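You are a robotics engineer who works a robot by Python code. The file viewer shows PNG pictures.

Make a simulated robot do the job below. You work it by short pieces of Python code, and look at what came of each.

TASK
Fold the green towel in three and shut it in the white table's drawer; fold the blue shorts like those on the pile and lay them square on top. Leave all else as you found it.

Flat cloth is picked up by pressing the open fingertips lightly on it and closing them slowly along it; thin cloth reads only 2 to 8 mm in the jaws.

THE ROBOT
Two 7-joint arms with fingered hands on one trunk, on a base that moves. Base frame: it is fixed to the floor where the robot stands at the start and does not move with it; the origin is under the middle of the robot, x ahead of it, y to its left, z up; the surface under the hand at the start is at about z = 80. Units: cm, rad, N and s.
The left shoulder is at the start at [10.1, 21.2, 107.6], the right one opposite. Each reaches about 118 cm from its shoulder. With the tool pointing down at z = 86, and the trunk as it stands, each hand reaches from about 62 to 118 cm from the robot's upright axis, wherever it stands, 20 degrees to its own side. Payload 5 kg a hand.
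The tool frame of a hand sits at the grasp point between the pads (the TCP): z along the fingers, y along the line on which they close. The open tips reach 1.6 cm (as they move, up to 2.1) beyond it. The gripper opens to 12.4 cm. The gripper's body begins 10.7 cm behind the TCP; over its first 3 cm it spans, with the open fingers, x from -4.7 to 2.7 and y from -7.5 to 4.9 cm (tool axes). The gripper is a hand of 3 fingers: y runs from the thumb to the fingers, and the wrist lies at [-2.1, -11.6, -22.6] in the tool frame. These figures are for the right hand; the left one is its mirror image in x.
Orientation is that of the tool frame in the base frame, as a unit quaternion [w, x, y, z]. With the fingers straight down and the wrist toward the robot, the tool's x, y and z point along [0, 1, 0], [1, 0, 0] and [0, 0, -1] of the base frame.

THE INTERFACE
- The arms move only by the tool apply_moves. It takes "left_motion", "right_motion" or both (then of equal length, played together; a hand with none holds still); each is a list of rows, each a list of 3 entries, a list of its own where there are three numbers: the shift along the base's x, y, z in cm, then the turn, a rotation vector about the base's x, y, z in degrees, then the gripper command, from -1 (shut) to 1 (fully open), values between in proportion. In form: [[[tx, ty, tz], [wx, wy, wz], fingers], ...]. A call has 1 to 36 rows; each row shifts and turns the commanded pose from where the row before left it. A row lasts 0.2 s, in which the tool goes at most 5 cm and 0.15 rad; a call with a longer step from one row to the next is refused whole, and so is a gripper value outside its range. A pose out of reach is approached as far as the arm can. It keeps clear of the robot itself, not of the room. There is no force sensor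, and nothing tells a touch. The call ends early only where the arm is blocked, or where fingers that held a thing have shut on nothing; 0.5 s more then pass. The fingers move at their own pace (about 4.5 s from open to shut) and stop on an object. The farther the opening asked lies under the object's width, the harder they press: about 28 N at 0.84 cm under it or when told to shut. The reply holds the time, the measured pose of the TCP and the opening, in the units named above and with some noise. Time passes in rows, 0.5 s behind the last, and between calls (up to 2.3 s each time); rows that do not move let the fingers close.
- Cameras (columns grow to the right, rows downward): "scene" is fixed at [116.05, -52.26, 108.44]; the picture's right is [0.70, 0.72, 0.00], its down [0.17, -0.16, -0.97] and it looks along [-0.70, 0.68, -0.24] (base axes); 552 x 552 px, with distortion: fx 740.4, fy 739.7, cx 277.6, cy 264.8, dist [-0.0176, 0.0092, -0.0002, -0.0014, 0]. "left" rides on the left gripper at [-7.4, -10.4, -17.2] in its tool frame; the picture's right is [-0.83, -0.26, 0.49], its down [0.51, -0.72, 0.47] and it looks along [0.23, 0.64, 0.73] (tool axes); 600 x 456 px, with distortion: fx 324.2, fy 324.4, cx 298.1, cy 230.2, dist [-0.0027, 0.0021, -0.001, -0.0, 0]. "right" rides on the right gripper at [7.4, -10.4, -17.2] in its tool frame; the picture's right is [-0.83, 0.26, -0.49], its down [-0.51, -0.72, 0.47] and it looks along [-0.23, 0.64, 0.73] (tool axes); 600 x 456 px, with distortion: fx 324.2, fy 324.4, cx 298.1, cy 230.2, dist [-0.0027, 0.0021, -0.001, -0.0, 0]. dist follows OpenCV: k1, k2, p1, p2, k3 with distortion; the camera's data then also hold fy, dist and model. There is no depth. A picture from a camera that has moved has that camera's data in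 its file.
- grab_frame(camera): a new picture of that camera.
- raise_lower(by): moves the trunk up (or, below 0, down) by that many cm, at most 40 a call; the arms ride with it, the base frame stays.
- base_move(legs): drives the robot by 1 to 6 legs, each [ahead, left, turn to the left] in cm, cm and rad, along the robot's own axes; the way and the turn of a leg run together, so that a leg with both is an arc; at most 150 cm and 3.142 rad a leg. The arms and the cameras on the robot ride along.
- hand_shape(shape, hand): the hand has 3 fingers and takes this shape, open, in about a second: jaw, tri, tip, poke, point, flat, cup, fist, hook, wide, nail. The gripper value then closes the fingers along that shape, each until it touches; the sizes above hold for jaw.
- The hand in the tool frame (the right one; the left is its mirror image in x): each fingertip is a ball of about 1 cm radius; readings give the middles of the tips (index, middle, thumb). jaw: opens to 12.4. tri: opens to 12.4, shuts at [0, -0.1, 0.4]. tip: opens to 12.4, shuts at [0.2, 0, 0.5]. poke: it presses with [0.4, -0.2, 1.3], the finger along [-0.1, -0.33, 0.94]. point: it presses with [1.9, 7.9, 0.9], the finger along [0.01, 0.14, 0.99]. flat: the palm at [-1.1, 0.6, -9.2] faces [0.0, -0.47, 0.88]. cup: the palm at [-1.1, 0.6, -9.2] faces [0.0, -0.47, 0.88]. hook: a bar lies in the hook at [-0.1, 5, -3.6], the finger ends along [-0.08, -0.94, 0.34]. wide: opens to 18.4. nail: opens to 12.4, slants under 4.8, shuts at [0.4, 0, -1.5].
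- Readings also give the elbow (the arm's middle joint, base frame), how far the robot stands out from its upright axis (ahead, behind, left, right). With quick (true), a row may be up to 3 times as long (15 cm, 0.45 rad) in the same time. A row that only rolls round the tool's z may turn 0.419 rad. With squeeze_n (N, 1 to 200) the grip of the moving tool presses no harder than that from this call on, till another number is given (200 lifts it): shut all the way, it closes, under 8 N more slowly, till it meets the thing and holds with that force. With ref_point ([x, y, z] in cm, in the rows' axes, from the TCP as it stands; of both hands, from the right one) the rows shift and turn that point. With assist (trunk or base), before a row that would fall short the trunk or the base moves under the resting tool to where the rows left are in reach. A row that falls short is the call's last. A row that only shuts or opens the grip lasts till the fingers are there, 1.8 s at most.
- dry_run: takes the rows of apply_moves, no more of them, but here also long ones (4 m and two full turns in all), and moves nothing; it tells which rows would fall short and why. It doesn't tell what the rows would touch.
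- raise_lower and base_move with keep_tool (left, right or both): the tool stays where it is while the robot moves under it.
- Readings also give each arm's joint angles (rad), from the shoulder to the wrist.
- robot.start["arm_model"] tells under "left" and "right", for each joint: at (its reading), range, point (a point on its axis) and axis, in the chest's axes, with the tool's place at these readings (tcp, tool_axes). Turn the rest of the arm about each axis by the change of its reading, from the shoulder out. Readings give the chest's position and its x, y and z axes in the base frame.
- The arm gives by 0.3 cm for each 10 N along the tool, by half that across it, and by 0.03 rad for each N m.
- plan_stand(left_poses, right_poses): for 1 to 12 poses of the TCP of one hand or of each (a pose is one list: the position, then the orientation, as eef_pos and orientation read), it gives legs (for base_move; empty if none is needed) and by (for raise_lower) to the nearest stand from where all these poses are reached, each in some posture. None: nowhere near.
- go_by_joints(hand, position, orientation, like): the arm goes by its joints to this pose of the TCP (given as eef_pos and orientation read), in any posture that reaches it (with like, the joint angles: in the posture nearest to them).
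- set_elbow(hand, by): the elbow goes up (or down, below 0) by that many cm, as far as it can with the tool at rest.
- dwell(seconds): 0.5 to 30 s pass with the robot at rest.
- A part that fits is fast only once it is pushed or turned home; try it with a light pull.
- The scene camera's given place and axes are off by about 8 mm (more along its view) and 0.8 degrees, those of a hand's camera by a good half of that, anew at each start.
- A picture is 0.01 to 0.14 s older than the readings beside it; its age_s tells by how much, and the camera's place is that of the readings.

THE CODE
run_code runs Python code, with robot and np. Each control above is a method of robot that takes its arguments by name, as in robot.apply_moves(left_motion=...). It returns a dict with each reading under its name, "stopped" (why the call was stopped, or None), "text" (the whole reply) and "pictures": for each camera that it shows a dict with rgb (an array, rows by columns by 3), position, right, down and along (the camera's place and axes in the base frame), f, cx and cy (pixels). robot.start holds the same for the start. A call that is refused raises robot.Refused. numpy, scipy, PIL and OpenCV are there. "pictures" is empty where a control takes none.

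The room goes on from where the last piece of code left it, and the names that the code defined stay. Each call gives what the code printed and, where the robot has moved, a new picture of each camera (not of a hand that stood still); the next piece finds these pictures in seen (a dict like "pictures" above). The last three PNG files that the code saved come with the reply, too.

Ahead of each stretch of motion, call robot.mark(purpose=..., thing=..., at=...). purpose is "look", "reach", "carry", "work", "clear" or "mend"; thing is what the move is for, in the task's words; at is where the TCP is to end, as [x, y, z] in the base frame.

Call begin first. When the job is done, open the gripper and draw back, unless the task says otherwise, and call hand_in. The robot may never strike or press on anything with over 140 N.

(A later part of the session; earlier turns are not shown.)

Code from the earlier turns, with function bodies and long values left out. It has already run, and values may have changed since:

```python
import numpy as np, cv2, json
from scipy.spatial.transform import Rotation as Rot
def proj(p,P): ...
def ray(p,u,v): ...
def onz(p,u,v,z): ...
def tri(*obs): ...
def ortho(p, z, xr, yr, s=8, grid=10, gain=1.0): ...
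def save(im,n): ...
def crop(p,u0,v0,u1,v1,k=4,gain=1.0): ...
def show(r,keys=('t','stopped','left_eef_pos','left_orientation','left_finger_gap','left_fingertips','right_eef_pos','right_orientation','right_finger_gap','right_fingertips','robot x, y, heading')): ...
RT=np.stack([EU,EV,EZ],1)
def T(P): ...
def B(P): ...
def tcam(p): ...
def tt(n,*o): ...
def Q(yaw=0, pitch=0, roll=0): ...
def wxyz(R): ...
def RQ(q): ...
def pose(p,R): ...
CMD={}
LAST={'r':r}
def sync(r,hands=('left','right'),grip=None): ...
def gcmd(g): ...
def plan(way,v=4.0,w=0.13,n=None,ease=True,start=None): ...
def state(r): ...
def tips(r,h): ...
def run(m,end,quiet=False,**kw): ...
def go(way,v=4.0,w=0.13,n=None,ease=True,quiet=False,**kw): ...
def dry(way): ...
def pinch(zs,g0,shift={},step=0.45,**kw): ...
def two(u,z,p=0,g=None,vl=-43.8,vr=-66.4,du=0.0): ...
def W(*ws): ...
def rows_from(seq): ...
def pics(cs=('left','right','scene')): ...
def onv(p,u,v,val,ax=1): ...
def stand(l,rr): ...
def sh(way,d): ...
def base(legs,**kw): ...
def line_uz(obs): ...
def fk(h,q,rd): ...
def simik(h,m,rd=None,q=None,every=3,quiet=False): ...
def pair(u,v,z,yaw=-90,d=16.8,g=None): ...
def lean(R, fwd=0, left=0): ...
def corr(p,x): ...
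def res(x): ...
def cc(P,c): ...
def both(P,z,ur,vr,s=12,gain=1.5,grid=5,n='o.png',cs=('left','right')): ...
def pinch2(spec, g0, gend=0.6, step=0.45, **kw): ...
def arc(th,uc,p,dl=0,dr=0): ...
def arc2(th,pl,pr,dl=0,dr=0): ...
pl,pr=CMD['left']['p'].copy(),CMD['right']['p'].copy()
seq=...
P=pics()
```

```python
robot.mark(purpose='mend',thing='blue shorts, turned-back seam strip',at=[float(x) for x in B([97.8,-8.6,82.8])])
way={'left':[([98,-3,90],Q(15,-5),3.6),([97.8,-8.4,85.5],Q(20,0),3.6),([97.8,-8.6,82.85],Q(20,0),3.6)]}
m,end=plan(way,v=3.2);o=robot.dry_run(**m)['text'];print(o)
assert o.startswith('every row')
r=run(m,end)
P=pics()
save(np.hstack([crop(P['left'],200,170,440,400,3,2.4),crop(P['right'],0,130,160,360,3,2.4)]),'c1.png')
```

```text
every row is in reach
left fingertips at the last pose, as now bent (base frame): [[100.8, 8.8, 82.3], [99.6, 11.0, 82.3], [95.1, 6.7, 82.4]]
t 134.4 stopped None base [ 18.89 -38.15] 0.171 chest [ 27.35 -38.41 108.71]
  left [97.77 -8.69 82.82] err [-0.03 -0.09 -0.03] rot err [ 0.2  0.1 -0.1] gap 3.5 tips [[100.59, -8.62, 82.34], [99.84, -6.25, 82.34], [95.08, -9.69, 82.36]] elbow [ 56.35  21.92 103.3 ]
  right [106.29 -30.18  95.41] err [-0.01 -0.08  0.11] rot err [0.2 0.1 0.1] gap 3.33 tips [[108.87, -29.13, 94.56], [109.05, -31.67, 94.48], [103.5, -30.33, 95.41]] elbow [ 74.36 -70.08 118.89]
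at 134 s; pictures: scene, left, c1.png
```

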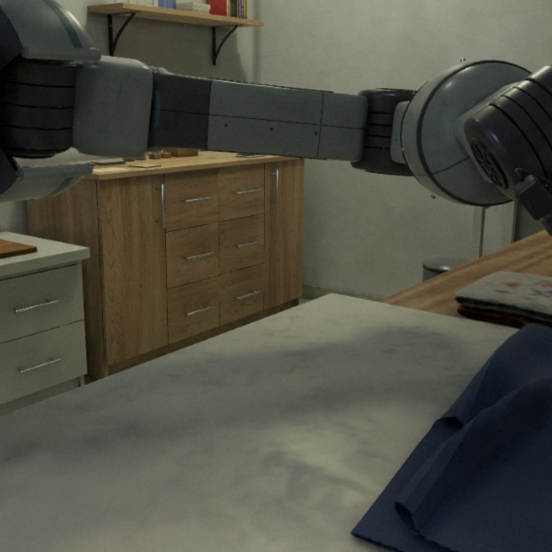

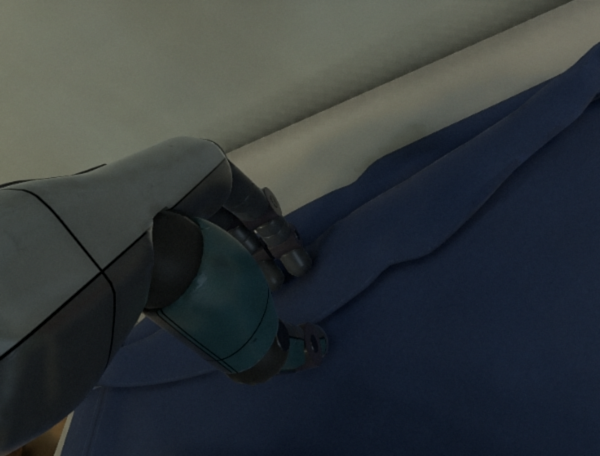

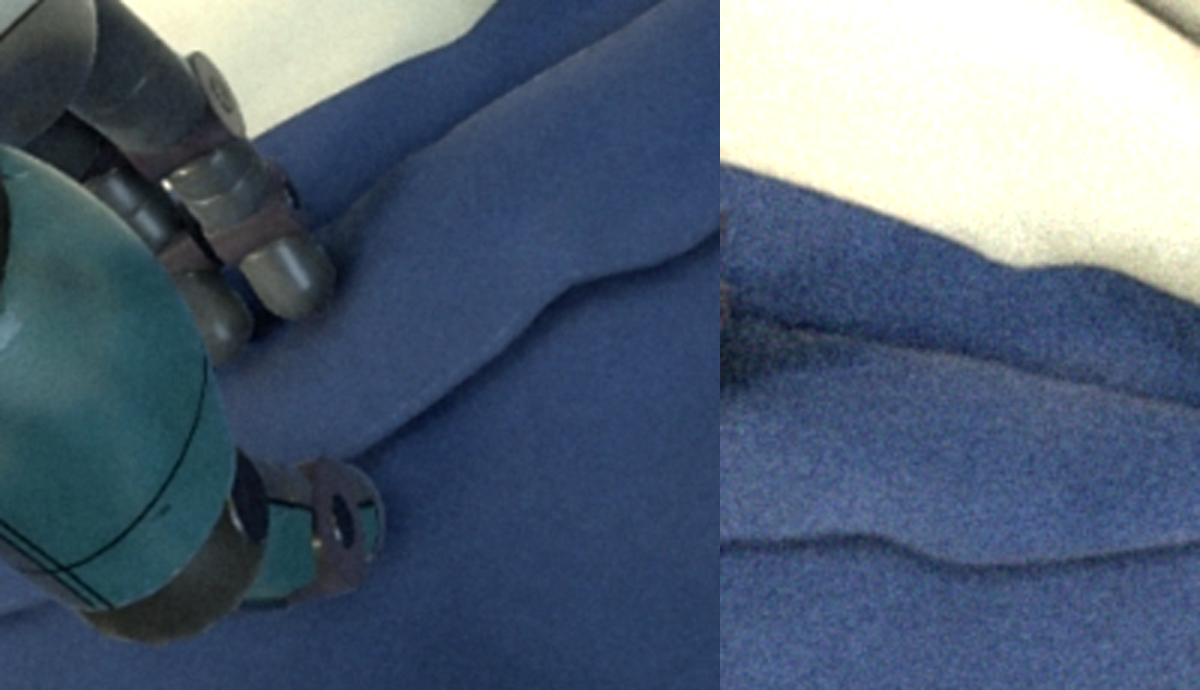

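```python
r=go({'left':[([97.8,-8.6,82.5],None,None)]},n=1)
r=pinch2({'left':(82.5,1)},3.6,gend=0.4);print(r['left_fingertips'])
P=pics()
save(np.hstack([crop(P['left'],200,170,440,400,3,2.4),crop(P['right'],0,130,160,360,3,2.4)]),'c1.png')
```

```text
t 134.9 stopped None base [ 18.89 -38.16] 0.171 chest [ 27.35 -38.41 108.71]
  left [97.78 -8.71 82.51] err [-0.02 -0.11  0.01] rot err [ 0.2  0.1 -0.1] gap 3.5 tips [[100.61, -8.64, 82.03], [99.86, -6.28, 82.03], [95.1, -9.72, 82.05]] elbow [ 56.36  21.93 103.21]
  right [106.3  -30.18  95.39] err [ 0.   -0.08  0.09] rot err [0.2 0.3 0.1] gap 3.33 tips [[108.88, -29.13, 94.54], [109.06, -31.67, 94.46], [103.51, -30.33, 95.39]] elbow [ 74.36 -70.08 118.89]
t 137.0 stopped None base [ 18.89 -38.16] 0.171 chest [ 27.35 -38.42 108.71]
  left [99.36 -8.13 82.5 ] err [ 0.05 -0.08  0.  ] rot err [ 0.3  0.2 -0.1] gap 0.92 tips [[100.82, -8.42, 82.11], [99.74, -6.31, 82.27], [98.72, -8.47, 82.52]] elbow [ 56.9   21.54 103.01]
  right [106.29 -30.19  95.4 ] err [-0.01 -0.09  0.1 ] rot err [0.2 0.3 0.1] gap 3.33 tips [[108.87, -29.14, 94.55], [109.04, -31.68, 94.47], [103.5, -30.34, 95.4]] elbow [ 74.36 -70.08 118.89]
[[-0.77, 1.28, 0.38], [1.58, 0.98, 0.24], [-0.1, -0.71, -0.02]]
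at 137 s; pictures: scene, left, c1.png
```

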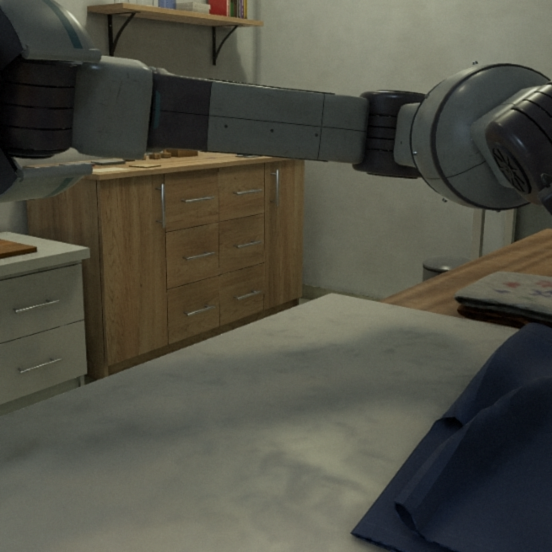

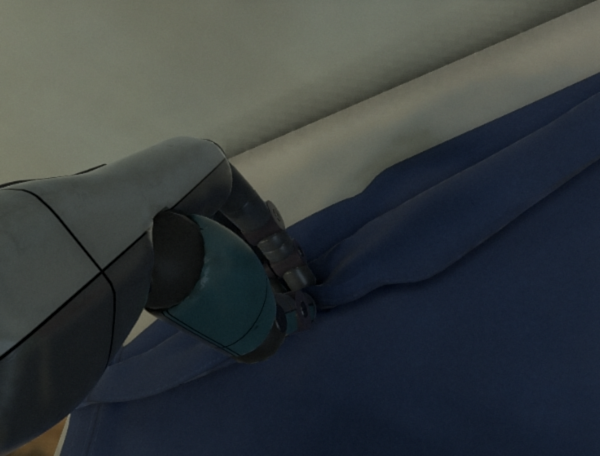

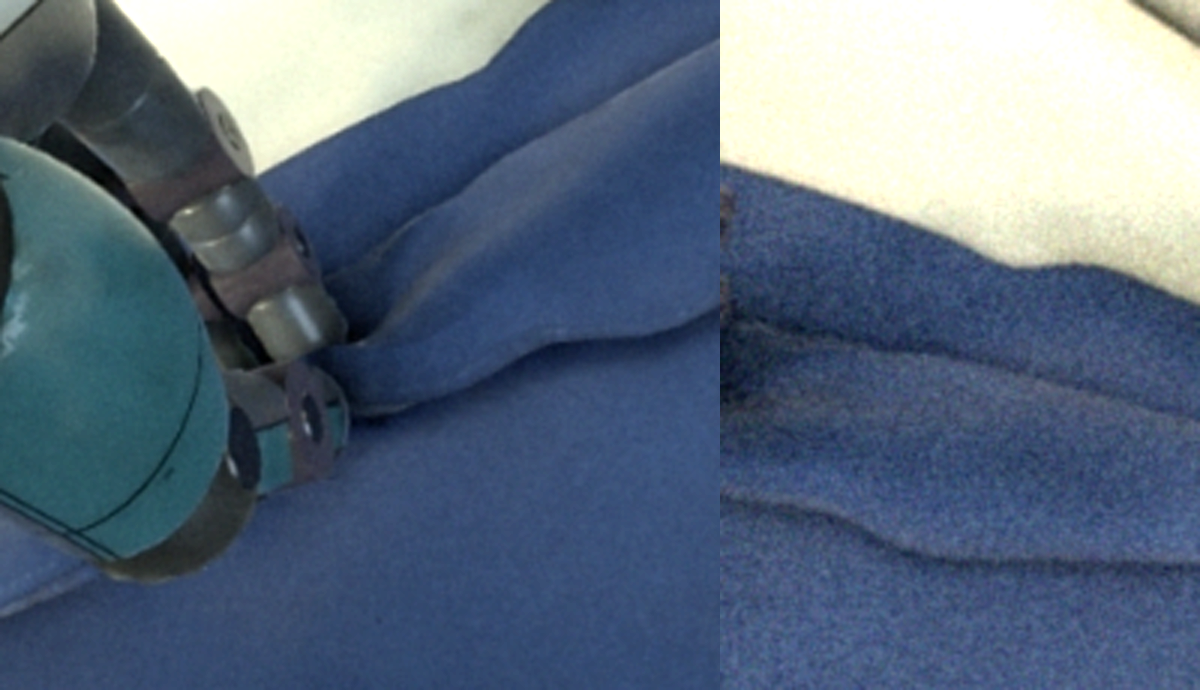

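```python
n_=np.array([np.cos(np.radians(20)),np.sin(np.radians(20)),0]);F=np.array([102.8,-6.8,0])
way={'left':[(F+s_*n_+[0,0,z],Q(20,p),None) for s_,z,p in[(-3.0,84.6,-4),(-0.5,86.2,-11),(2.3,85.6,-18),(4.2,83.9,-22)]]}
r=go(way,v=1.8)
P=pics()
both(P,81.5,(80,120),(-36,20),s=12,gain=2.2)
```

```text
t 139.3 stopped None base [ 18.89 -38.16] 0.171 chest [ 27.32 -38.41 108.8 ]
  left [106.81  -5.48  83.83] err [ 0.06 -0.12 -0.07] rot err [ 0.   0.  -0.1] gap 0.12 tips [[107.89, -6.09, 82.93], [106.79, -3.89, 83.25], [106.21, -5.74, 83.94]] elbow [ 64.28  14.98 104.4 ]
  right [106.3  -30.18  95.38] err [ 0.   -0.08  0.08] rot err [0.2 0.3 0.1] gap 3.33 tips [[108.88, -29.13, 94.53], [109.06, -31.67, 94.45], [103.51, -30.33, 95.38]] elbow [ 74.36 -70.08 119.  ]
at 139 s; pictures: scene, left, o.png
```

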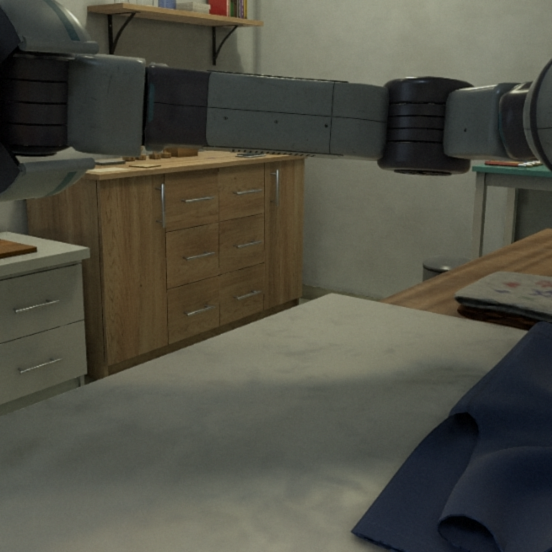

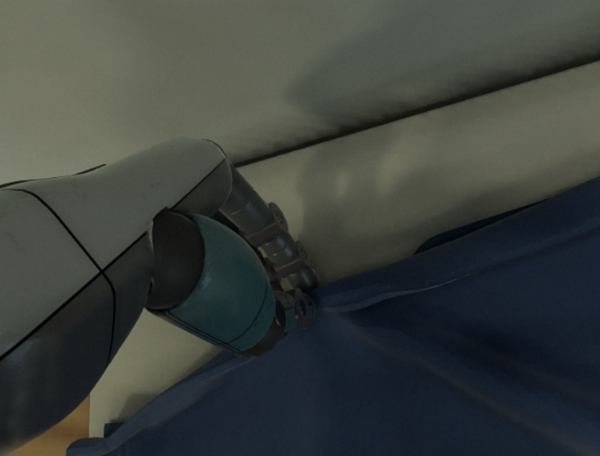

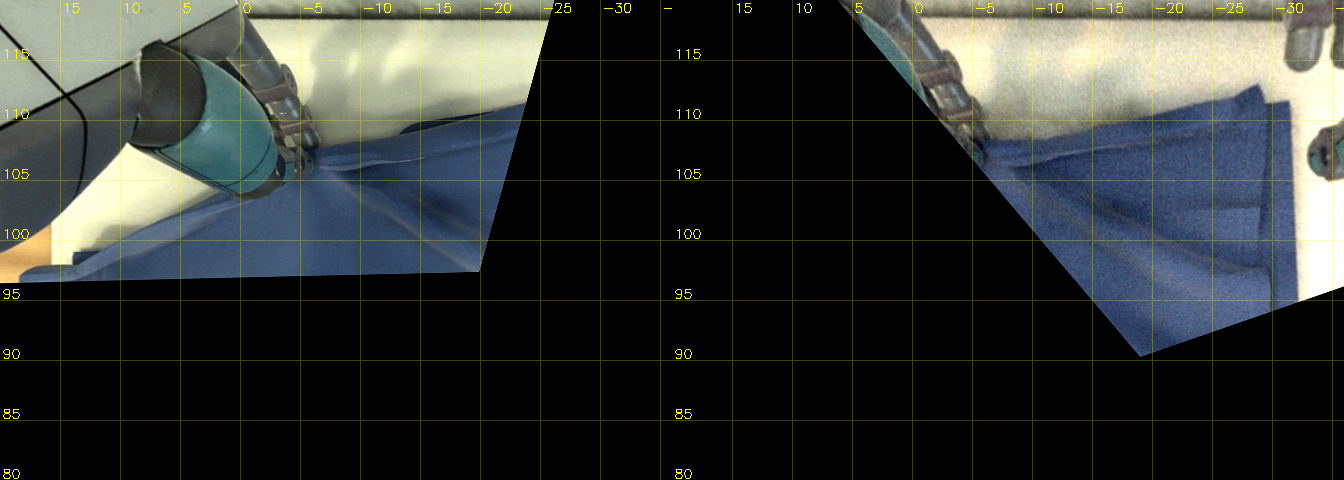

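```python
r=go({'left':[([106.6,-8.1,83.2],Q(14,-22),None)]},n=4,quiet=True)
robot.mark(purpose='clear',thing='blue shorts, seam strip',at=[float(x) for x in B([96,4,100])])
pl=CMD['left']['p'].copy()
seq={'left':[(pl+[du,dv,dz],Q(y,pt),g) for du,dv,dz,g,y,pt in[(0,0,0.05,1.5,14,-22),(0,0,0.2,2,14,-22),(0.1,0,0.4,2.6,14,-21),(0.5,0.1,0.7,3.1,14,-20),(1.1,0.3,1.4,3.5,13,-17),(1.7,0.5,2.7,3.5,12,-14),(1.9,0.8,4.6,3.5,10,-12)]]}
r=run(*rows_from(seq),quiet=True)
r=go({'left':[([105,-3,95],Q(5,-13),5),([97,6,101],Q(0,-18),5)],'right':[([101,-30,99],Q(0,-13),5),([97,-30,101],Q(0,-18),5)]},v=3.5)
P=pics()
both(P,81.2,(70,120),(-40,22),s=11,gain=2.2)
```

```text
t 145.9 stopped None base [ 18.89 -38.15] 0.171 chest [ 27.28 -38.4  109.  ]
  left [ 97.11   5.95 100.97] err [ 0.11 -0.05 -0.03] rot err [-0.1 -0.1  0.2] gap 4.78 tips [[100.17, 5.09, 99.45], [100.32, 7.54, 99.48], [93.62, 5.94, 101.71]] elbow [ 54.47  23.26 110.11]
  right [ 97.02 -30.08 101.09] err [ 0.02 -0.08  0.09] rot err [-0.1 -0.2 -0.1] gap 4.78 tips [[100.19, -29.14, 99.63], [100.17, -31.69, 99.55], [93.37, -30.1, 101.8]] elbow [ 73.08 -71.59 122.3 ]
at 146 s; pictures: scene, right, left, o.png
```

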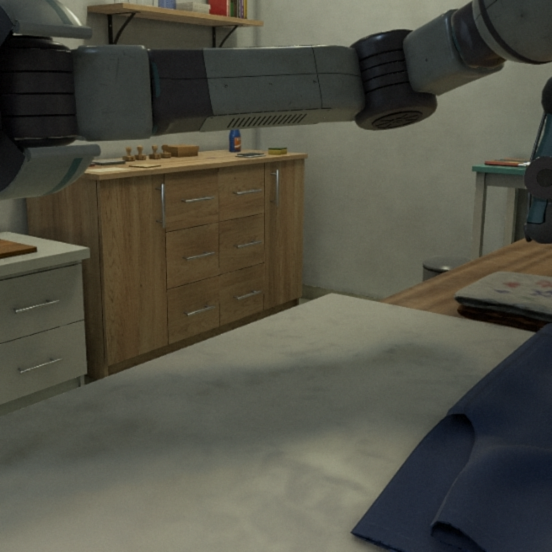

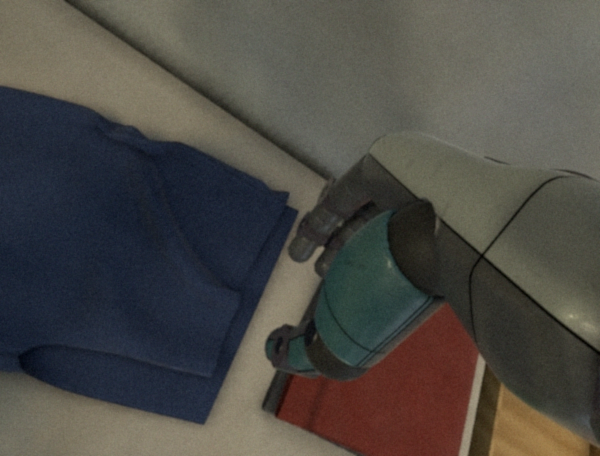

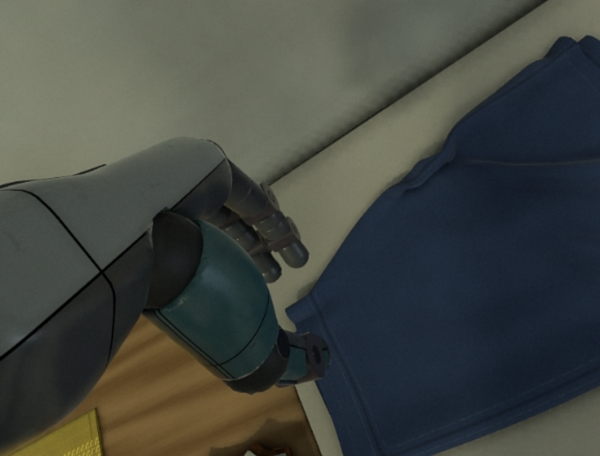

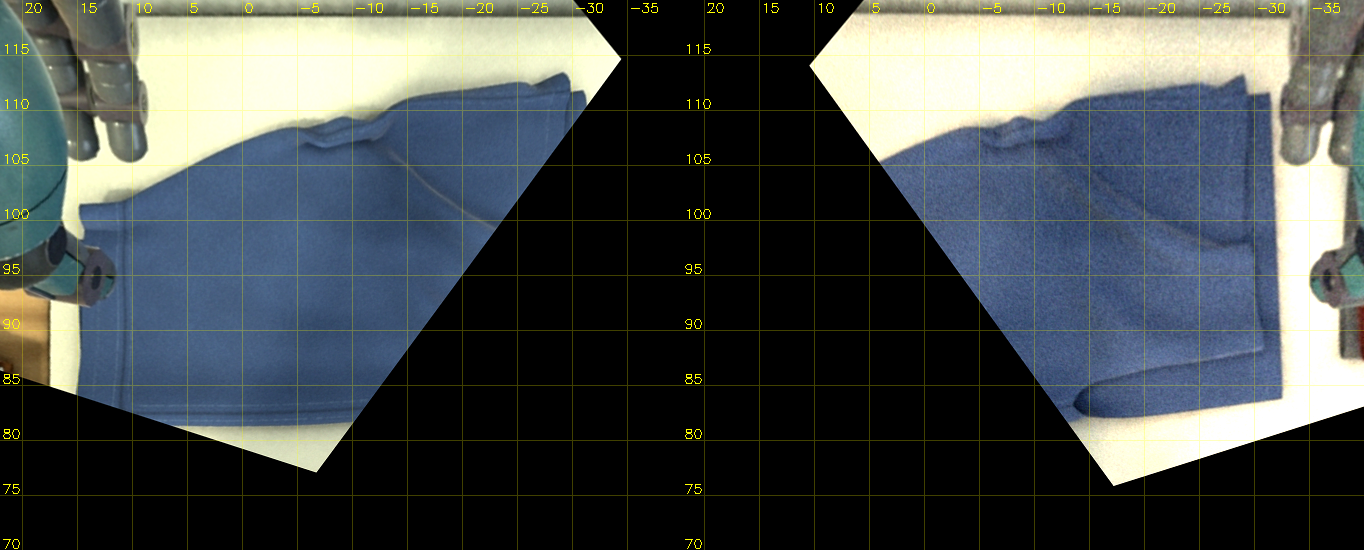

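```python
P9=P
robot.mark(purpose='mend',thing='blue shorts, upper leg into line',at=[float(x) for x in B([87.4,-20.5,82.6])])
way={'right':[([90,-23,91],Q(10,-5),4.3),([87.5,-20.6,85.5],Q(15,0),4.3),([87.4,-20.5,82.7],Q(15,0),4.3)]}
m,end=plan(way,v=3.5);o=robot.dry_run(**m)['text'];print(o)
assert o.startswith('every row')
r=run(m,end)
P=pics()
save(np.hstack([crop(P['right'],150,170,390,420,3,2.4),crop(P['scene'],392,302,552,552,3,2.4)]),'c1.png')
```

```text
every row is in reach
right fingertips at the last pose, as now bent (base frame): [[92.5, -3.1, 82.2], [93.5, -5.3, 82.2], [86.4, -6.9, 82.3]]
t 148.2 stopped None base [ 18.89 -38.16] 0.171 chest [ 27.33 -38.39 108.81]
  left [ 97.08   5.93 100.99] err [ 0.08 -0.07 -0.01] rot err [-0.2 -0.2  0.3] gap 4.78 tips [[100.14, 5.07, 99.47], [100.29, 7.52, 99.5], [93.58, 5.92, 101.72]] elbow [ 54.45  23.27 110.2 ]
  right [ 87.35 -20.53  82.71] err [-0.05 -0.03  0.01] rot err [-0.   0.3 -0.2] gap 4.33 tips [[90.13, -18.91, 82.2], [90.78, -21.26, 82.23], [84.18, -21.35, 82.34]] elbow [ 75.51 -68.76 114.9 ]
at 148 s; pictures: scene, right, c1.png
```

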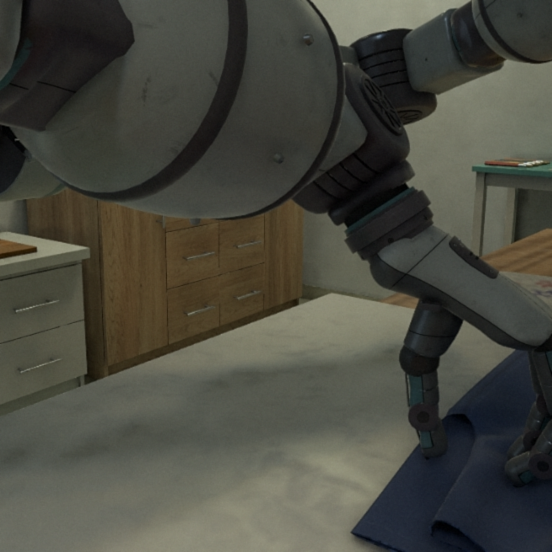

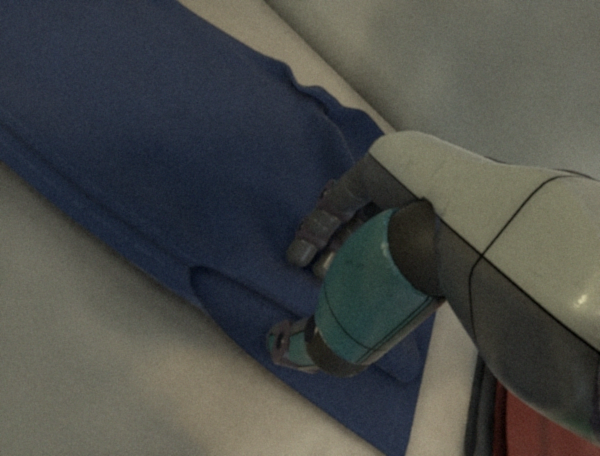

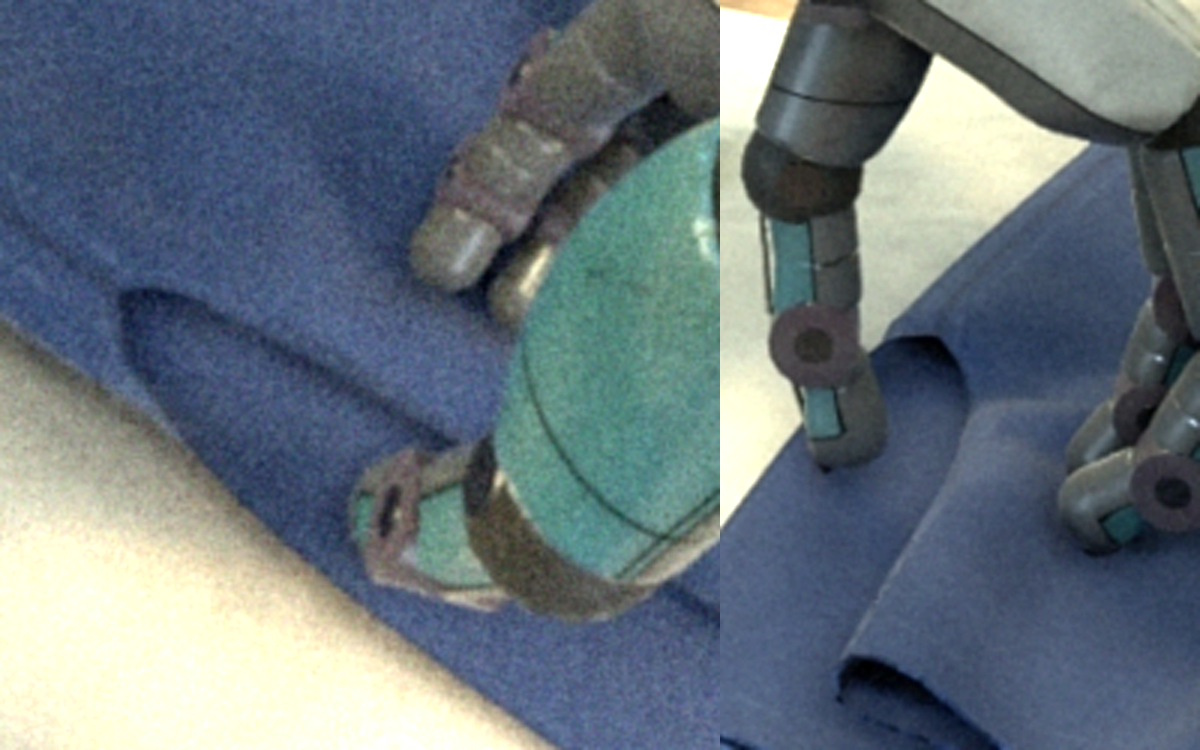

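```python
r=go({'right':[([87.4,-20.5,82.35],None,None)]},n=1,quiet=True)
r=pinch2({'right':(82.35,1)},4.3,gend=0.4);print(r['right_fingertips'])
p=CMD['right']['p'].copy()
r=go({'right':[(p+[-0.8,-0.3,0.7],None,None),(p+[-3.3,-1.3,0.6],Q(12),None)]},v=1.0)
P=pics()
both(P,81.2,(70,120),(-40,22),s=11,gain=2.2)
```

```text
t 150.9 stopped None base [ 18.89 -38.16] 0.171 chest [ 27.33 -38.39 108.81]
  left [ 97.08   5.93 100.98] err [ 0.08 -0.07 -0.02] rot err [-0.1 -0.1  0.2] gap 4.78 tips [[100.14, 5.07, 99.46], [100.29, 7.52, 99.49], [93.58, 5.92, 101.72]] elbow [ 54.45  23.27 110.2 ]
  right [ 89.26 -20.1   82.44] err [-0.02 -0.1   0.09] rot err [-0.   0.3 -0.2] gap 0.66 tips [[90.23, -19.11, 82.04], [90.26, -21.36, 82.16], [88.93, -20.07, 82.42]] elbow [ 75.66 -68.3  114.52]
[[0.71, 1.19, 0.39], [-1.48, 0.64, 0.27], [0.11, -0.31, 0.02]]
t 152.4 stopped None base [ 18.89 -38.15] 0.171 chest [ 27.32 -38.4  108.91]
  left [ 97.08   5.94 100.97] err [ 0.08 -0.06 -0.03] rot err [-0.1 -0.1  0.2] gap 4.78 tips [[100.14, 5.08, 99.45], [100.29, 7.53, 99.48], [93.59, 5.93, 101.71]] elbow [ 54.47  23.26 110.29]
  right [ 86.01 -21.35  83.  ] err [ 0.03 -0.06  0.05] rot err [ 0.1  0.1 -0. ] gap 0.02 tips [[87.05, -20.59, 82.42], [86.83, -22.69, 82.7], [85.7, -21.54, 82.92]] elbow [ 75.35 -69.12 115.3 ]
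at 152 s; pictures: scene, right, o.png
```

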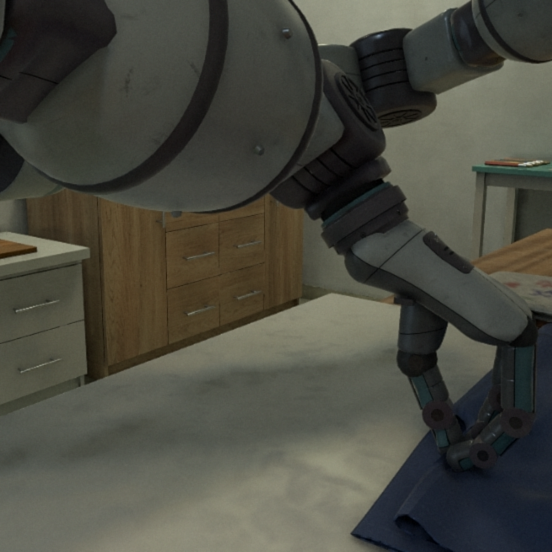

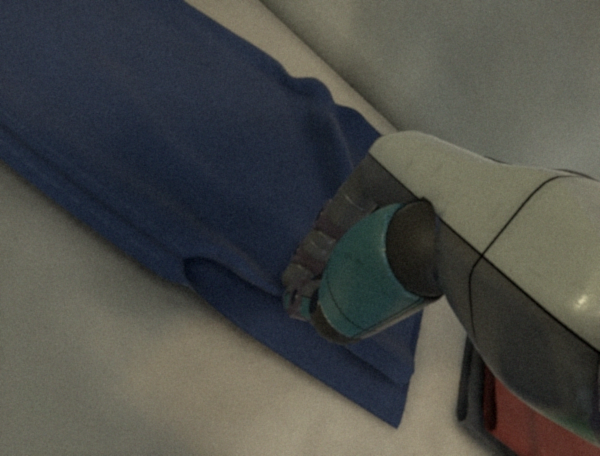

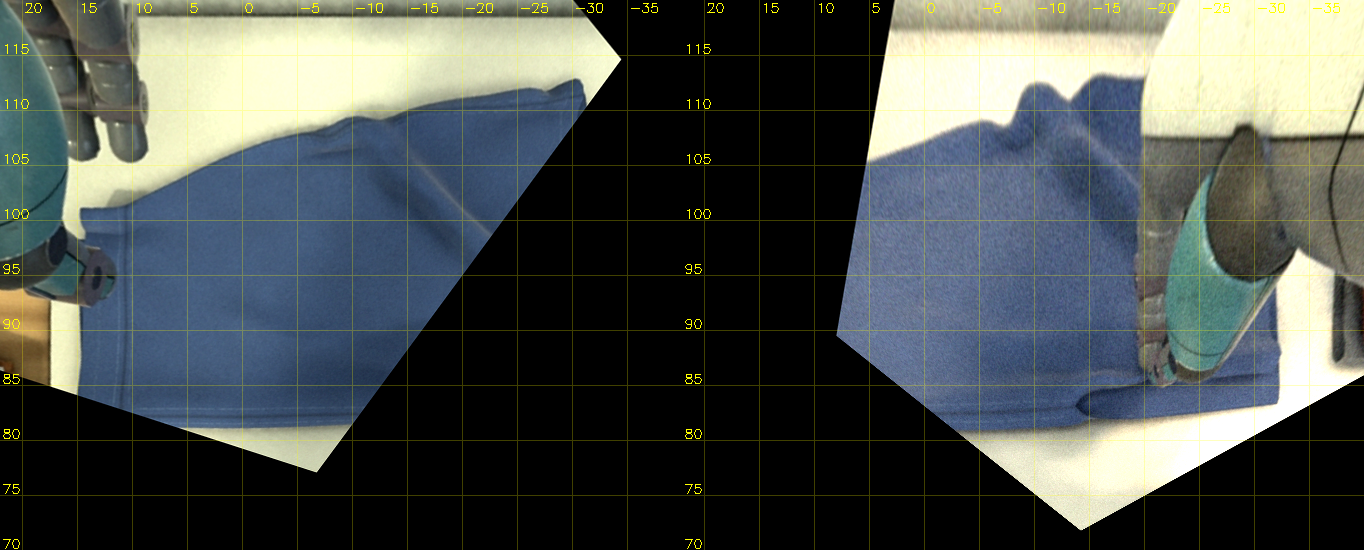

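```python
p=CMD['right']['p'].copy()
r=go({'right':[(p+[-2.0,-0.1,-0.2],Q(10),None)]},n=3,quiet=True)
robot.mark(purpose='clear',thing='blue shorts, upper leg',at=[float(x) for x in B([76,-34,97])])
p=CMD['right']['p'].copy();y=np.array([np.cos(np.radians(10)),np.sin(np.radians(10)),0])
sq=[(p-y*(g-0.3)/2+[0,0,dz],Q(10),g) for g,dz in[(1.3,-0.2),(1.85,-0.3),(2.4,-0.3),(2.95,-0.3),(3.4,0.1),(3.5,1.0)]]
r=run(*rows_from({'right':sq}),quiet=True)
r=go({'right':[([81,-23,89],Q(8),5),([78,-30,97],Q(0,-8),6)]},v=3.8)
P=pics()
both(P,81.2,(70,120),(-40,22),s=11,gain=2.2)
print(r['right_joint angles'],r['left_joint angles'])
```

```text
t 156.6 stopped None base [ 18.89 -38.16] 0.171 chest [ 27.34 -38.39 108.69]
  left [ 97.07   5.94 100.97] err [ 0.07 -0.06 -0.03] rot err [-0.1 -0.1  0.2] gap 4.78 tips [[100.13, 5.08, 99.45], [100.28, 7.53, 99.48], [93.58, 5.93, 101.71]] elbow [ 54.55  23.27 109.91]
  right [ 77.95 -30.08  97.03] err [-0.05 -0.08  0.03] rot err [ 0.2 -0.2 -0.2] gap 5.88 tips [[81.74, -29.17, 96.02], [81.86, -31.54, 96.05], [73.97, -30.05, 97.16]] elbow [ 71.13 -76.42 123.22]
[2.571, 0.436, -1.611, 2.136, -1.74, 1.557, -1.431] [2.26, 1.075, -1.244, 1.532, 1.435, -1.639, 0.435]
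at 157 s; pictures: scene, right, o.png
```

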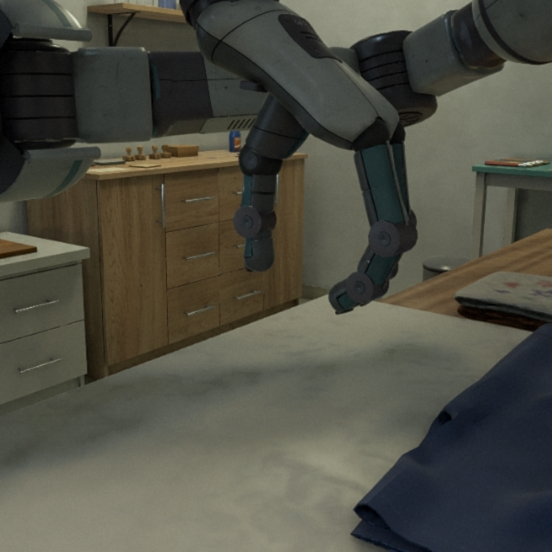

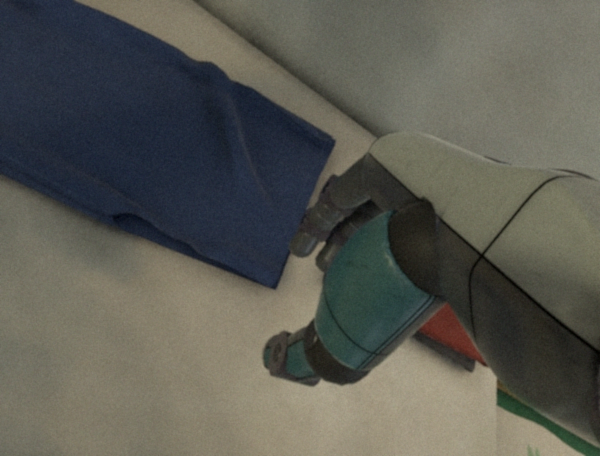

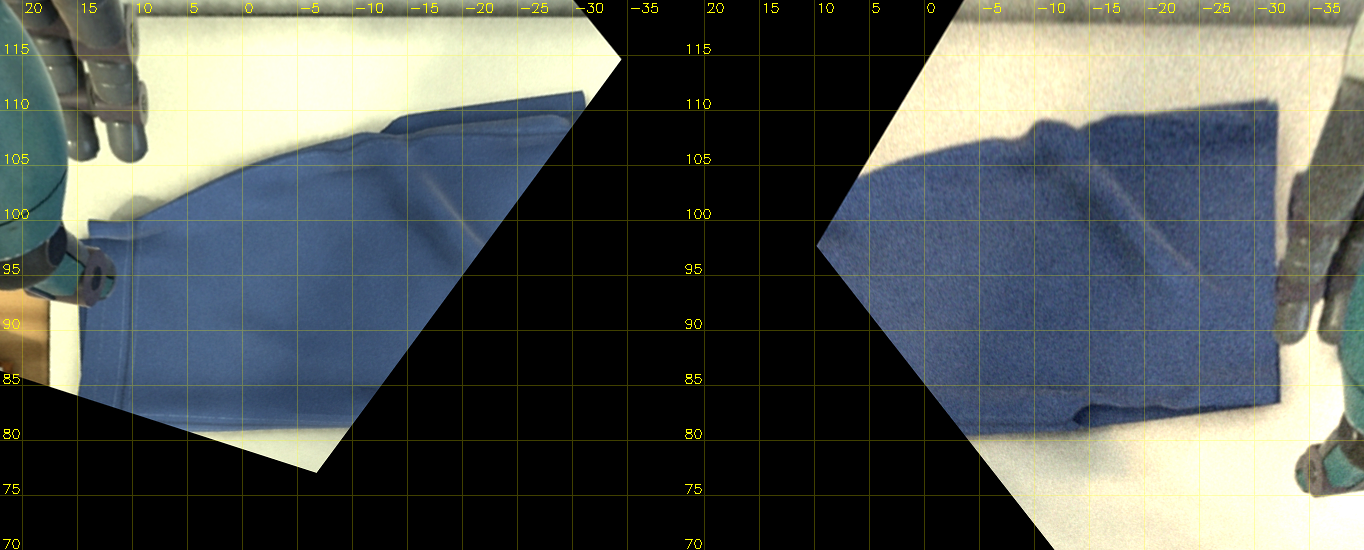

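```python
P10=P
def ik(h,p,R,q0,rd=None,it=200):
    rd=rd or LAST['r'];q=np.array(q0,float);Rt=Rot.from_matrix(RT.T@R.as_matrix())
    for _ in range(it):
        pc,Rc,pts,axs=fk(h,q,rd)
        e=np.r_[(np.array(p)-pc)/100,(Rt*Rot.from_matrix(Rc).inv()).as_rotvec()]
        if np.linalg.norm(e)<1e-5:break
        J=np.vstack([np.cross(axs,(pc-pts)/100).T,axs.T])
        q=q+0.3*J.T@np.linalg.solve(J@J.T+1e-4*np.eye(6),e)
    return q
q0=np.array(r['right_joint angles'])
qt=ik('right',[83,-24,95],Q(90),[2.25,0.4,-1.3,1.7,1.5,-1.5,0.2]);print(qt.round(2))
for t in np.linspace(0,1,9):
    pc,Rc,pts,_=fk('right',q0+(qt-q0)*t,r);print(round(t,2),'tcp',pc.round(0),'wrist',pts[5].round(0),'elbow',pts[3].round(0),'cam',(pc+Rc@[7.4,-10.4,-17.2]).round(0))
pc,Rc,pts,_=fk('left',r['left_joint angles'],r);print('left',pc.round(0),pts[[1,3,5]].round(0),(pc+Rc@[-7.4,-10.4,-17.2]).round(0))
q=qt
for p,R in[([85,-11,82.5],Q(92)),([85,-11,108],Q(92)),([91,-42,108],Q(90)),([91,-64,87],lean(Q(90),0,25))]:
    q=ik('right',p,R,q);print(p,q.round(2),fk('right',q,r)[2][[3,5]].round(0).tolist())
q=r['left_joint angles']
for p,R in[([100,-3,92],Q(-45)),([103.5,-10.5,82.5],Q(-88)),([103.5,-10.5,108],Q(-88)),([109.5,-42,108],lean(Q(-90),15)),([109.5,-64,87],lean(Q(-90),15,25))]:
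    q=ik('left',p,R,q);print(p,q.round(2),fk('left',q,r)[2][[3,5]].round(0).tolist())
```

```text
[ 2.07  0.41 -1.18  1.83  1.64 -1.29 -0.18]
0.0 tcp [ 78. -30.  97.] wrist [ 70. -32. 121.] elbow [ 71. -76. 123.] cam [ 70. -23. 115.]
0.12 tcp [ 68. -21.  99.] wrist [ 71. -32. 121.] elbow [ 72. -76. 121.] cam [ 71. -21. 120.]
0.25 tcp [ 62. -13. 108.] wrist [ 73. -32. 121.] elbow [ 73. -76. 118.] cam [ 75. -21. 123.]
0.38 tcp [ 66.  -8. 120.] wrist [ 75. -32. 121.] elbow [ 73. -76. 116.] cam [ 81. -23. 123.]
0.5 tcp [ 77.  -8. 127.] wrist [ 77. -32. 121.] elbow [ 74. -76. 113.] cam [ 85. -26. 119.]
0.62 tcp [ 89. -10. 124.] wrist [ 79. -33. 120.] elbow [ 74. -76. 110.] cam [ 86. -28. 113.]
0.75 tcp [ 96. -14. 113.] wrist [ 81. -34. 120.] elbow [ 74. -76. 108.] cam [ 82. -30. 109.]
0.88 tcp [ 93. -19. 102.] wrist [ 83. -35. 119.] elbow [ 74. -76. 105.] cam [ 78. -32. 109.]
1.0 tcp [ 83. -24.  95.] wrist [ 85. -36. 118.] elbow [ 74. -76. 102.] cam [ 76. -34. 112.]
left [ 97.   6. 101.] [[ 29. -17. 107.]
 [ 55.  23. 110.]
 [ 93.   8. 126.]] [ 93.  -1. 120.]
[85, -11, 82.5] [ 1.97  0.17 -1.32  1.6   1.48 -1.15 -0.25] [[75.0, -64.0, 97.0], [88.0, -23.0, 105.0]]
[85, -11, 108] [ 2.26  0.1  -1.13  1.47  1.71 -1.39 -0.2 ] [[77.0, -61.0, 111.0], [88.0, -23.0, 131.0]]
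[91, -42, 108] [ 2.16  0.59 -0.99  1.63  1.88 -1.56 -0.46] [[70.0, -84.0, 107.0], [93.0, -54.0, 131.0]]
[91, -64, 87] [ 1.56  1.01 -0.75  1.62  2.22 -1.33 -1.14] [[52.0, -99.0, 93.0], [93.0, -84.0, 103.0]]
[100, -3, 92] [ 2.03  1.09 -1.17  1.61  1.68 -1.19 -0.31] [[54.0, 24.0, 104.0], [93.0, 7.0, 115.0]]
[103.5, -10.5, 82.5] [ 1.95  0.81 -1.18  1.26  1.92 -1.43 -1.13] [[64.0, 15.0, 100.0], [105.0, 1.0, 105.0]]
[103.5, -10.5, 108] [ 2.28  0.72 -1.12  1.12  1.98 -1.72 -0.99] [[67.0, 12.0, 111.0], [105.0, 1.0, 131.0]]
[109.5, -42, 108] [ 2.3   0.35 -1.19  1.15  1.76 -1.35 -0.84] [[75.0, -4.0, 113.0], [106.0, -30.0, 130.0]]
[109.5, -64, 87] [ 2.25 -0.21 -1.51  0.7   1.48 -1.31 -0.69] [[75.0, -31.0, 109.0], [105.0, -63.0, 112.0]]
at 157 s; pictures: none, as the robot has not moved
```

```python
for tp,yaw in(([80,-42,96],70),([80,-48,96],70)):
    qt=ik('right',tp,Q(yaw),[2.2,0.6,-1.25,2.0,1.6,-1.4,0.2]);print(tp,qt.round(2))
    for t in np.linspace(0,1,9):
        pc,Rc,pts,_=fk('right',q0+(qt-q0)*t,r);print(round(t,2),'tcp',pc.round(0),'wrist',pts[5].round(0),'elbow',pts[3].round(0),'cam',(pc+Rc@[7.4,-10.4,-17.2]).round(0))
```

```text
[80, -42, 96] [ 2.09  0.84 -1.16  2.14  1.63 -1.24  0.08]
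0.0 tcp [ 78. -30.  97.] wrist [ 70. -32. 121.] elbow [ 71. -76. 123.] cam [ 70. -23. 115.]
0.12 tcp [ 68. -23.  99.] wrist [ 71. -34. 121.] elbow [ 71. -79. 121.] cam [ 71. -23. 120.]
0.25 tcp [ 63. -17. 108.] wrist [ 72. -37. 121.] elbow [ 71. -81. 118.] cam [ 75. -26. 123.]
0.38 tcp [ 66. -15. 120.] wrist [ 73. -39. 121.] elbow [ 70. -83. 115.] cam [ 80. -31. 122.]
0.5 tcp [ 76. -17. 126.] wrist [ 75. -42. 121.] elbow [ 69. -85. 113.] cam [ 83. -36. 118.]
0.62 tcp [ 87. -22. 124.] wrist [ 76. -45. 120.] elbow [ 68. -87. 111.] cam [ 82. -40. 113.]
0.75 tcp [ 93. -29. 114.] wrist [ 77. -48. 120.] elbow [ 67. -89. 108.] cam [ 78. -43. 110.]
0.88 tcp [ 90. -35. 103.] wrist [ 77. -51. 119.] elbow [ 65. -91. 106.] cam [ 73. -46. 110.]
1.0 tcp [ 80. -42.  96.] wrist [ 78. -54. 119.] elbow [ 63. -93. 105.] cam [ 69. -49. 113.]
[80, -48, 96] [ 2.06  0.97 -1.13  2.15  1.7  -1.24 -0.04]
0.0 tcp [ 78. -30.  97.] wrist [ 70. -32. 121.] elbow [ 71. -76. 123.] cam [ 70. -23. 115.]
0.12 tcp [ 68. -23.  99.] wrist [ 71. -35. 121.] elbow [ 71. -79. 120.] cam [ 71. -24. 120.]
0.25 tcp [ 63. -18. 109.] wrist [ 73. -38. 121.] elbow [ 70. -82. 117.] cam [ 76. -28. 123.]
0.38 tcp [ 67. -17. 121.] wrist [ 74. -41. 121.] elbow [ 69. -85. 115.] cam [ 81. -33. 123.]
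0.5 tcp [ 78. -20. 127.] wrist [ 75. -45. 121.] elbow [ 68. -88. 112.] cam [ 84. -39. 118.]
0.62 tcp [ 90. -27. 124.] wrist [ 76. -49. 121.] elbow [ 66. -90. 110.] cam [ 83. -44. 113.]
0.75 tcp [ 95. -35. 114.] wrist [ 77. -52. 120.] elbow [ 64. -93. 108.] cam [ 79. -48. 110.]
0.88 tcp [ 91. -42. 103.] wrist [ 78. -56. 119.] elbow [ 61. -95. 106.] cam [ 74. -52. 110.]
1.0 tcp [ 80. -48.  96.] wrist [ 78. -60. 119.] elbow [ 59. -97. 105.] cam [ 69. -55. 113.]
at 157 s; pictures: none, as the robot has not moved
```

```python
qt=ik('right',[80,-42,96],Q(70),[2.2,0.6,-1.25,2.0,1.6,-1.4,0.2])
robot.mark(purpose='reach',thing='blue shorts, line of the cross fold',at=[float(x) for x in B([85,-11,82.3])])
r=robot.go_by_joints(hand='right',position=[float(x) for x in B([80,-42,96])],orientation=wxyz(Q(70)),like=[float(x) for x in qt]);LAST['r']=r
sync(r,['right']);state(r);print(r['right_joint angles'])
way={'left':[([101,-3,96],Q(-45,-6),6.2),([103.4,-10.4,87],Q(-88),6.2)],'right':[([83,-25,93],Q(83),6.2),([85,-11.1,87],Q(92),6.2)]}
m,end=plan(way);o=robot.dry_run(**m)['text'];print(o)
assert o.startswith('every row') and r['right_joint angles'][5]<0
r=run(m,end)
P=pics()
both(P,81.2,(70,120),(-45,22),s=10,gain=2.2)
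```

```text
t 162.5 stopped None base [ 18.89 -38.15] 0.171 chest [ 27.36 -38.4  108.69]
  left [ 97.1    5.94 100.96] err [ 0.1  -0.06 -0.04] rot err [-0.1 -0.1  0.2] gap 4.78 tips [[100.16, 5.08, 99.44], [100.31, 7.53, 99.47], [93.61, 5.93, 101.7]] elbow [ 54.37  23.29 110.39]
  right [ 79.99 -42.03  96.05] err [0. 0. 0.] rot err [0. 0. 0.] gap 5.88 tips [[80.47, -38.06, 95.56], [82.73, -38.76, 95.61], [78.62, -45.74, 95.64]] elbow [ 63.27 -93.12 104.69]
[2.087, 0.843, -1.162, 2.14, 1.625, -1.237, 0.077]
every row is in reach
left fingertips at the last pose, as now bent (base frame): [[103.5, 3.8, 86.4], [106.0, 4.2, 86.4], [103.0, 10.9, 86.5]]
right fingertips at the last pose, as now bent (base frame): [[84.0, 7.2, 86.4], [86.3, 7.8, 86.4], [86.5, -0.3, 86.5]]
t 166.2 stopped None base [ 18.89 -38.16] 0.171 chest [ 27.33 -38.39 108.74]
  left [103.45 -10.43  86.98] err [ 0.05 -0.03 -0.02] rot err [-0.1  0.  -0.1] gap 5.95 tips [[102.67, -14.42, 86.43], [105.22, -14.5, 86.54], [103.31, -6.26, 86.6]] elbow [ 63.99  14.94 101.11]
  right [ 85.02 -11.01  86.96] err [ 0.02  0.09 -0.04] rot err [0. 0. 0.] gap 6.14 tips [[83.99, -6.97, 86.48], [86.42, -6.92, 86.53], [85.15, -15.23, 86.55]] elbow [ 76.16 -64.42 100.49]
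at 166 s; pictures: scene, right, left, o.png
```

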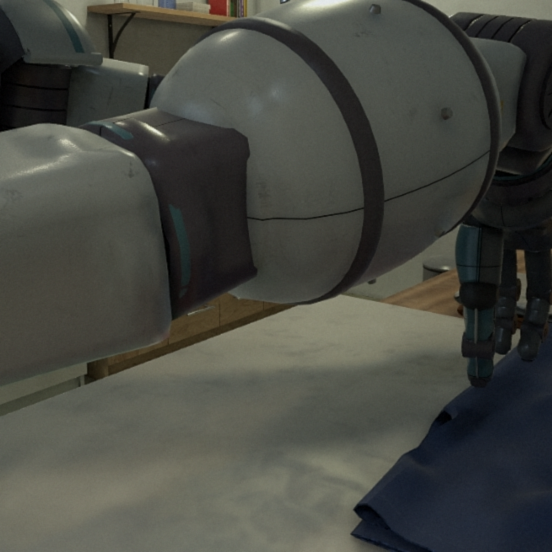

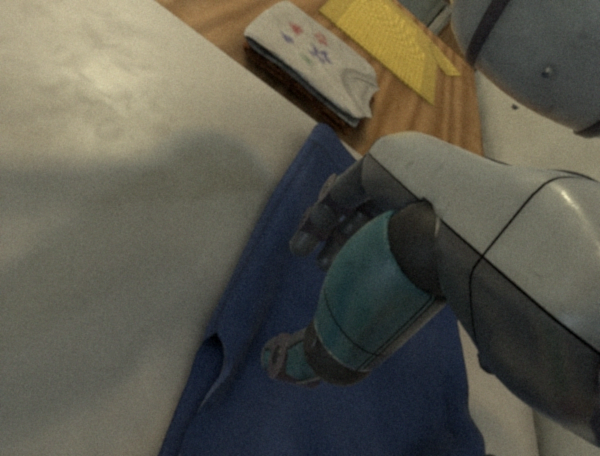

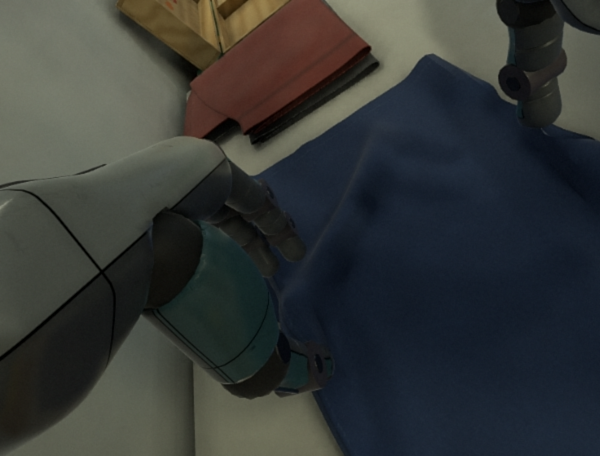

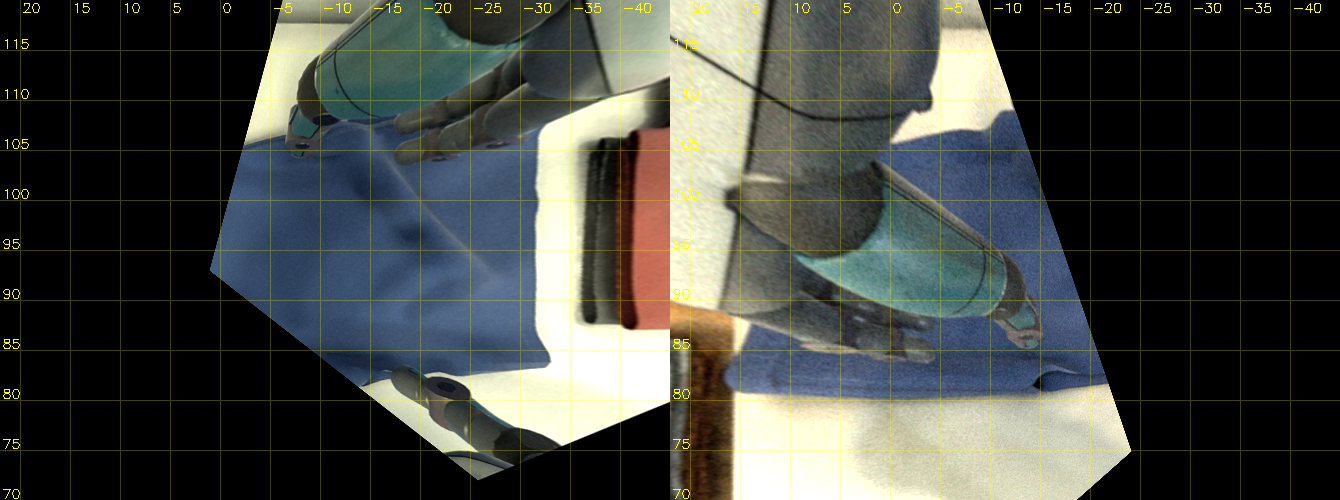

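```python
r=go({'left':[([103.5,-10.6,81.9],None,None)],'right':[([84.8,-11.1,82.05],None,None)]},v=1.7)
for k in range(3):
    dz=[(np.array(r[h+'_eef_pos'])@RT-CMD[h]['p'])[2] for h in('left','right')]
    if min(dz)>=0.36: break
    r=go({h:[(CMD[h]['p']-[0,0,(0.5-d) if d<0.36 else 0],None,None)] for h,d in zip(('left','right'),dz)},n=1)
print(r['left_fingertips'],r['right_fingertips'])
```

```text
t 167.5 stopped None base [ 18.89 -38.15] 0.171 chest [ 27.29 -38.41 108.9 ]
  left [103.52 -10.68  81.95] err [ 0.02 -0.08  0.05] rot err [0. 0. 0.] gap 5.97 tips [[102.74, -14.67, 81.39], [105.3, -14.74, 81.5], [103.37, -6.51, 81.58]] elbow [63.54 14.8  99.09]
  right [ 84.82 -11.06  82.15] err [0.02 0.04 0.1 ] rot err [ 0.2 -0.1  0. ] gap 6.15 tips [[83.79, -7.02, 81.68], [86.22, -6.96, 81.74], [85.0, -15.2, 81.73]] elbow [ 75.6  -64.71  97.59]
t 168.2 stopped None base [ 18.89 -38.16] 0.171 chest [ 27.19 -38.47 108.91]
  left [103.49 -10.73  81.86] err [-0.01 -0.13  0.41] rot err [-0.  -0.2  0. ] gap 6.19 tips [[102.72, -14.72, 81.3], [105.12, -14.63, 81.38], [103.41, -6.58, 81.51]] elbow [63.56 14.8  99.01]
  right [ 84.81 -11.06  82.11] err [0.01 0.04 0.46] rot err [ 0.4 -0.1  0. ] gap 6.14 tips [[83.86, -7.08, 81.66], [86.21, -6.96, 81.72], [84.99, -15.2, 81.68]] elbow [ 75.56 -64.81  97.51]
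[[-0.92, 3.96, 0.56], [1.49, 3.95, 0.49], [0.06, -4.15, 0.35]] [[0.81, 4.0, 0.48], [-1.55, 4.04, 0.43], [-0.04, -4.15, 0.4]]
at 168 s; pictures: scene, right, left
```

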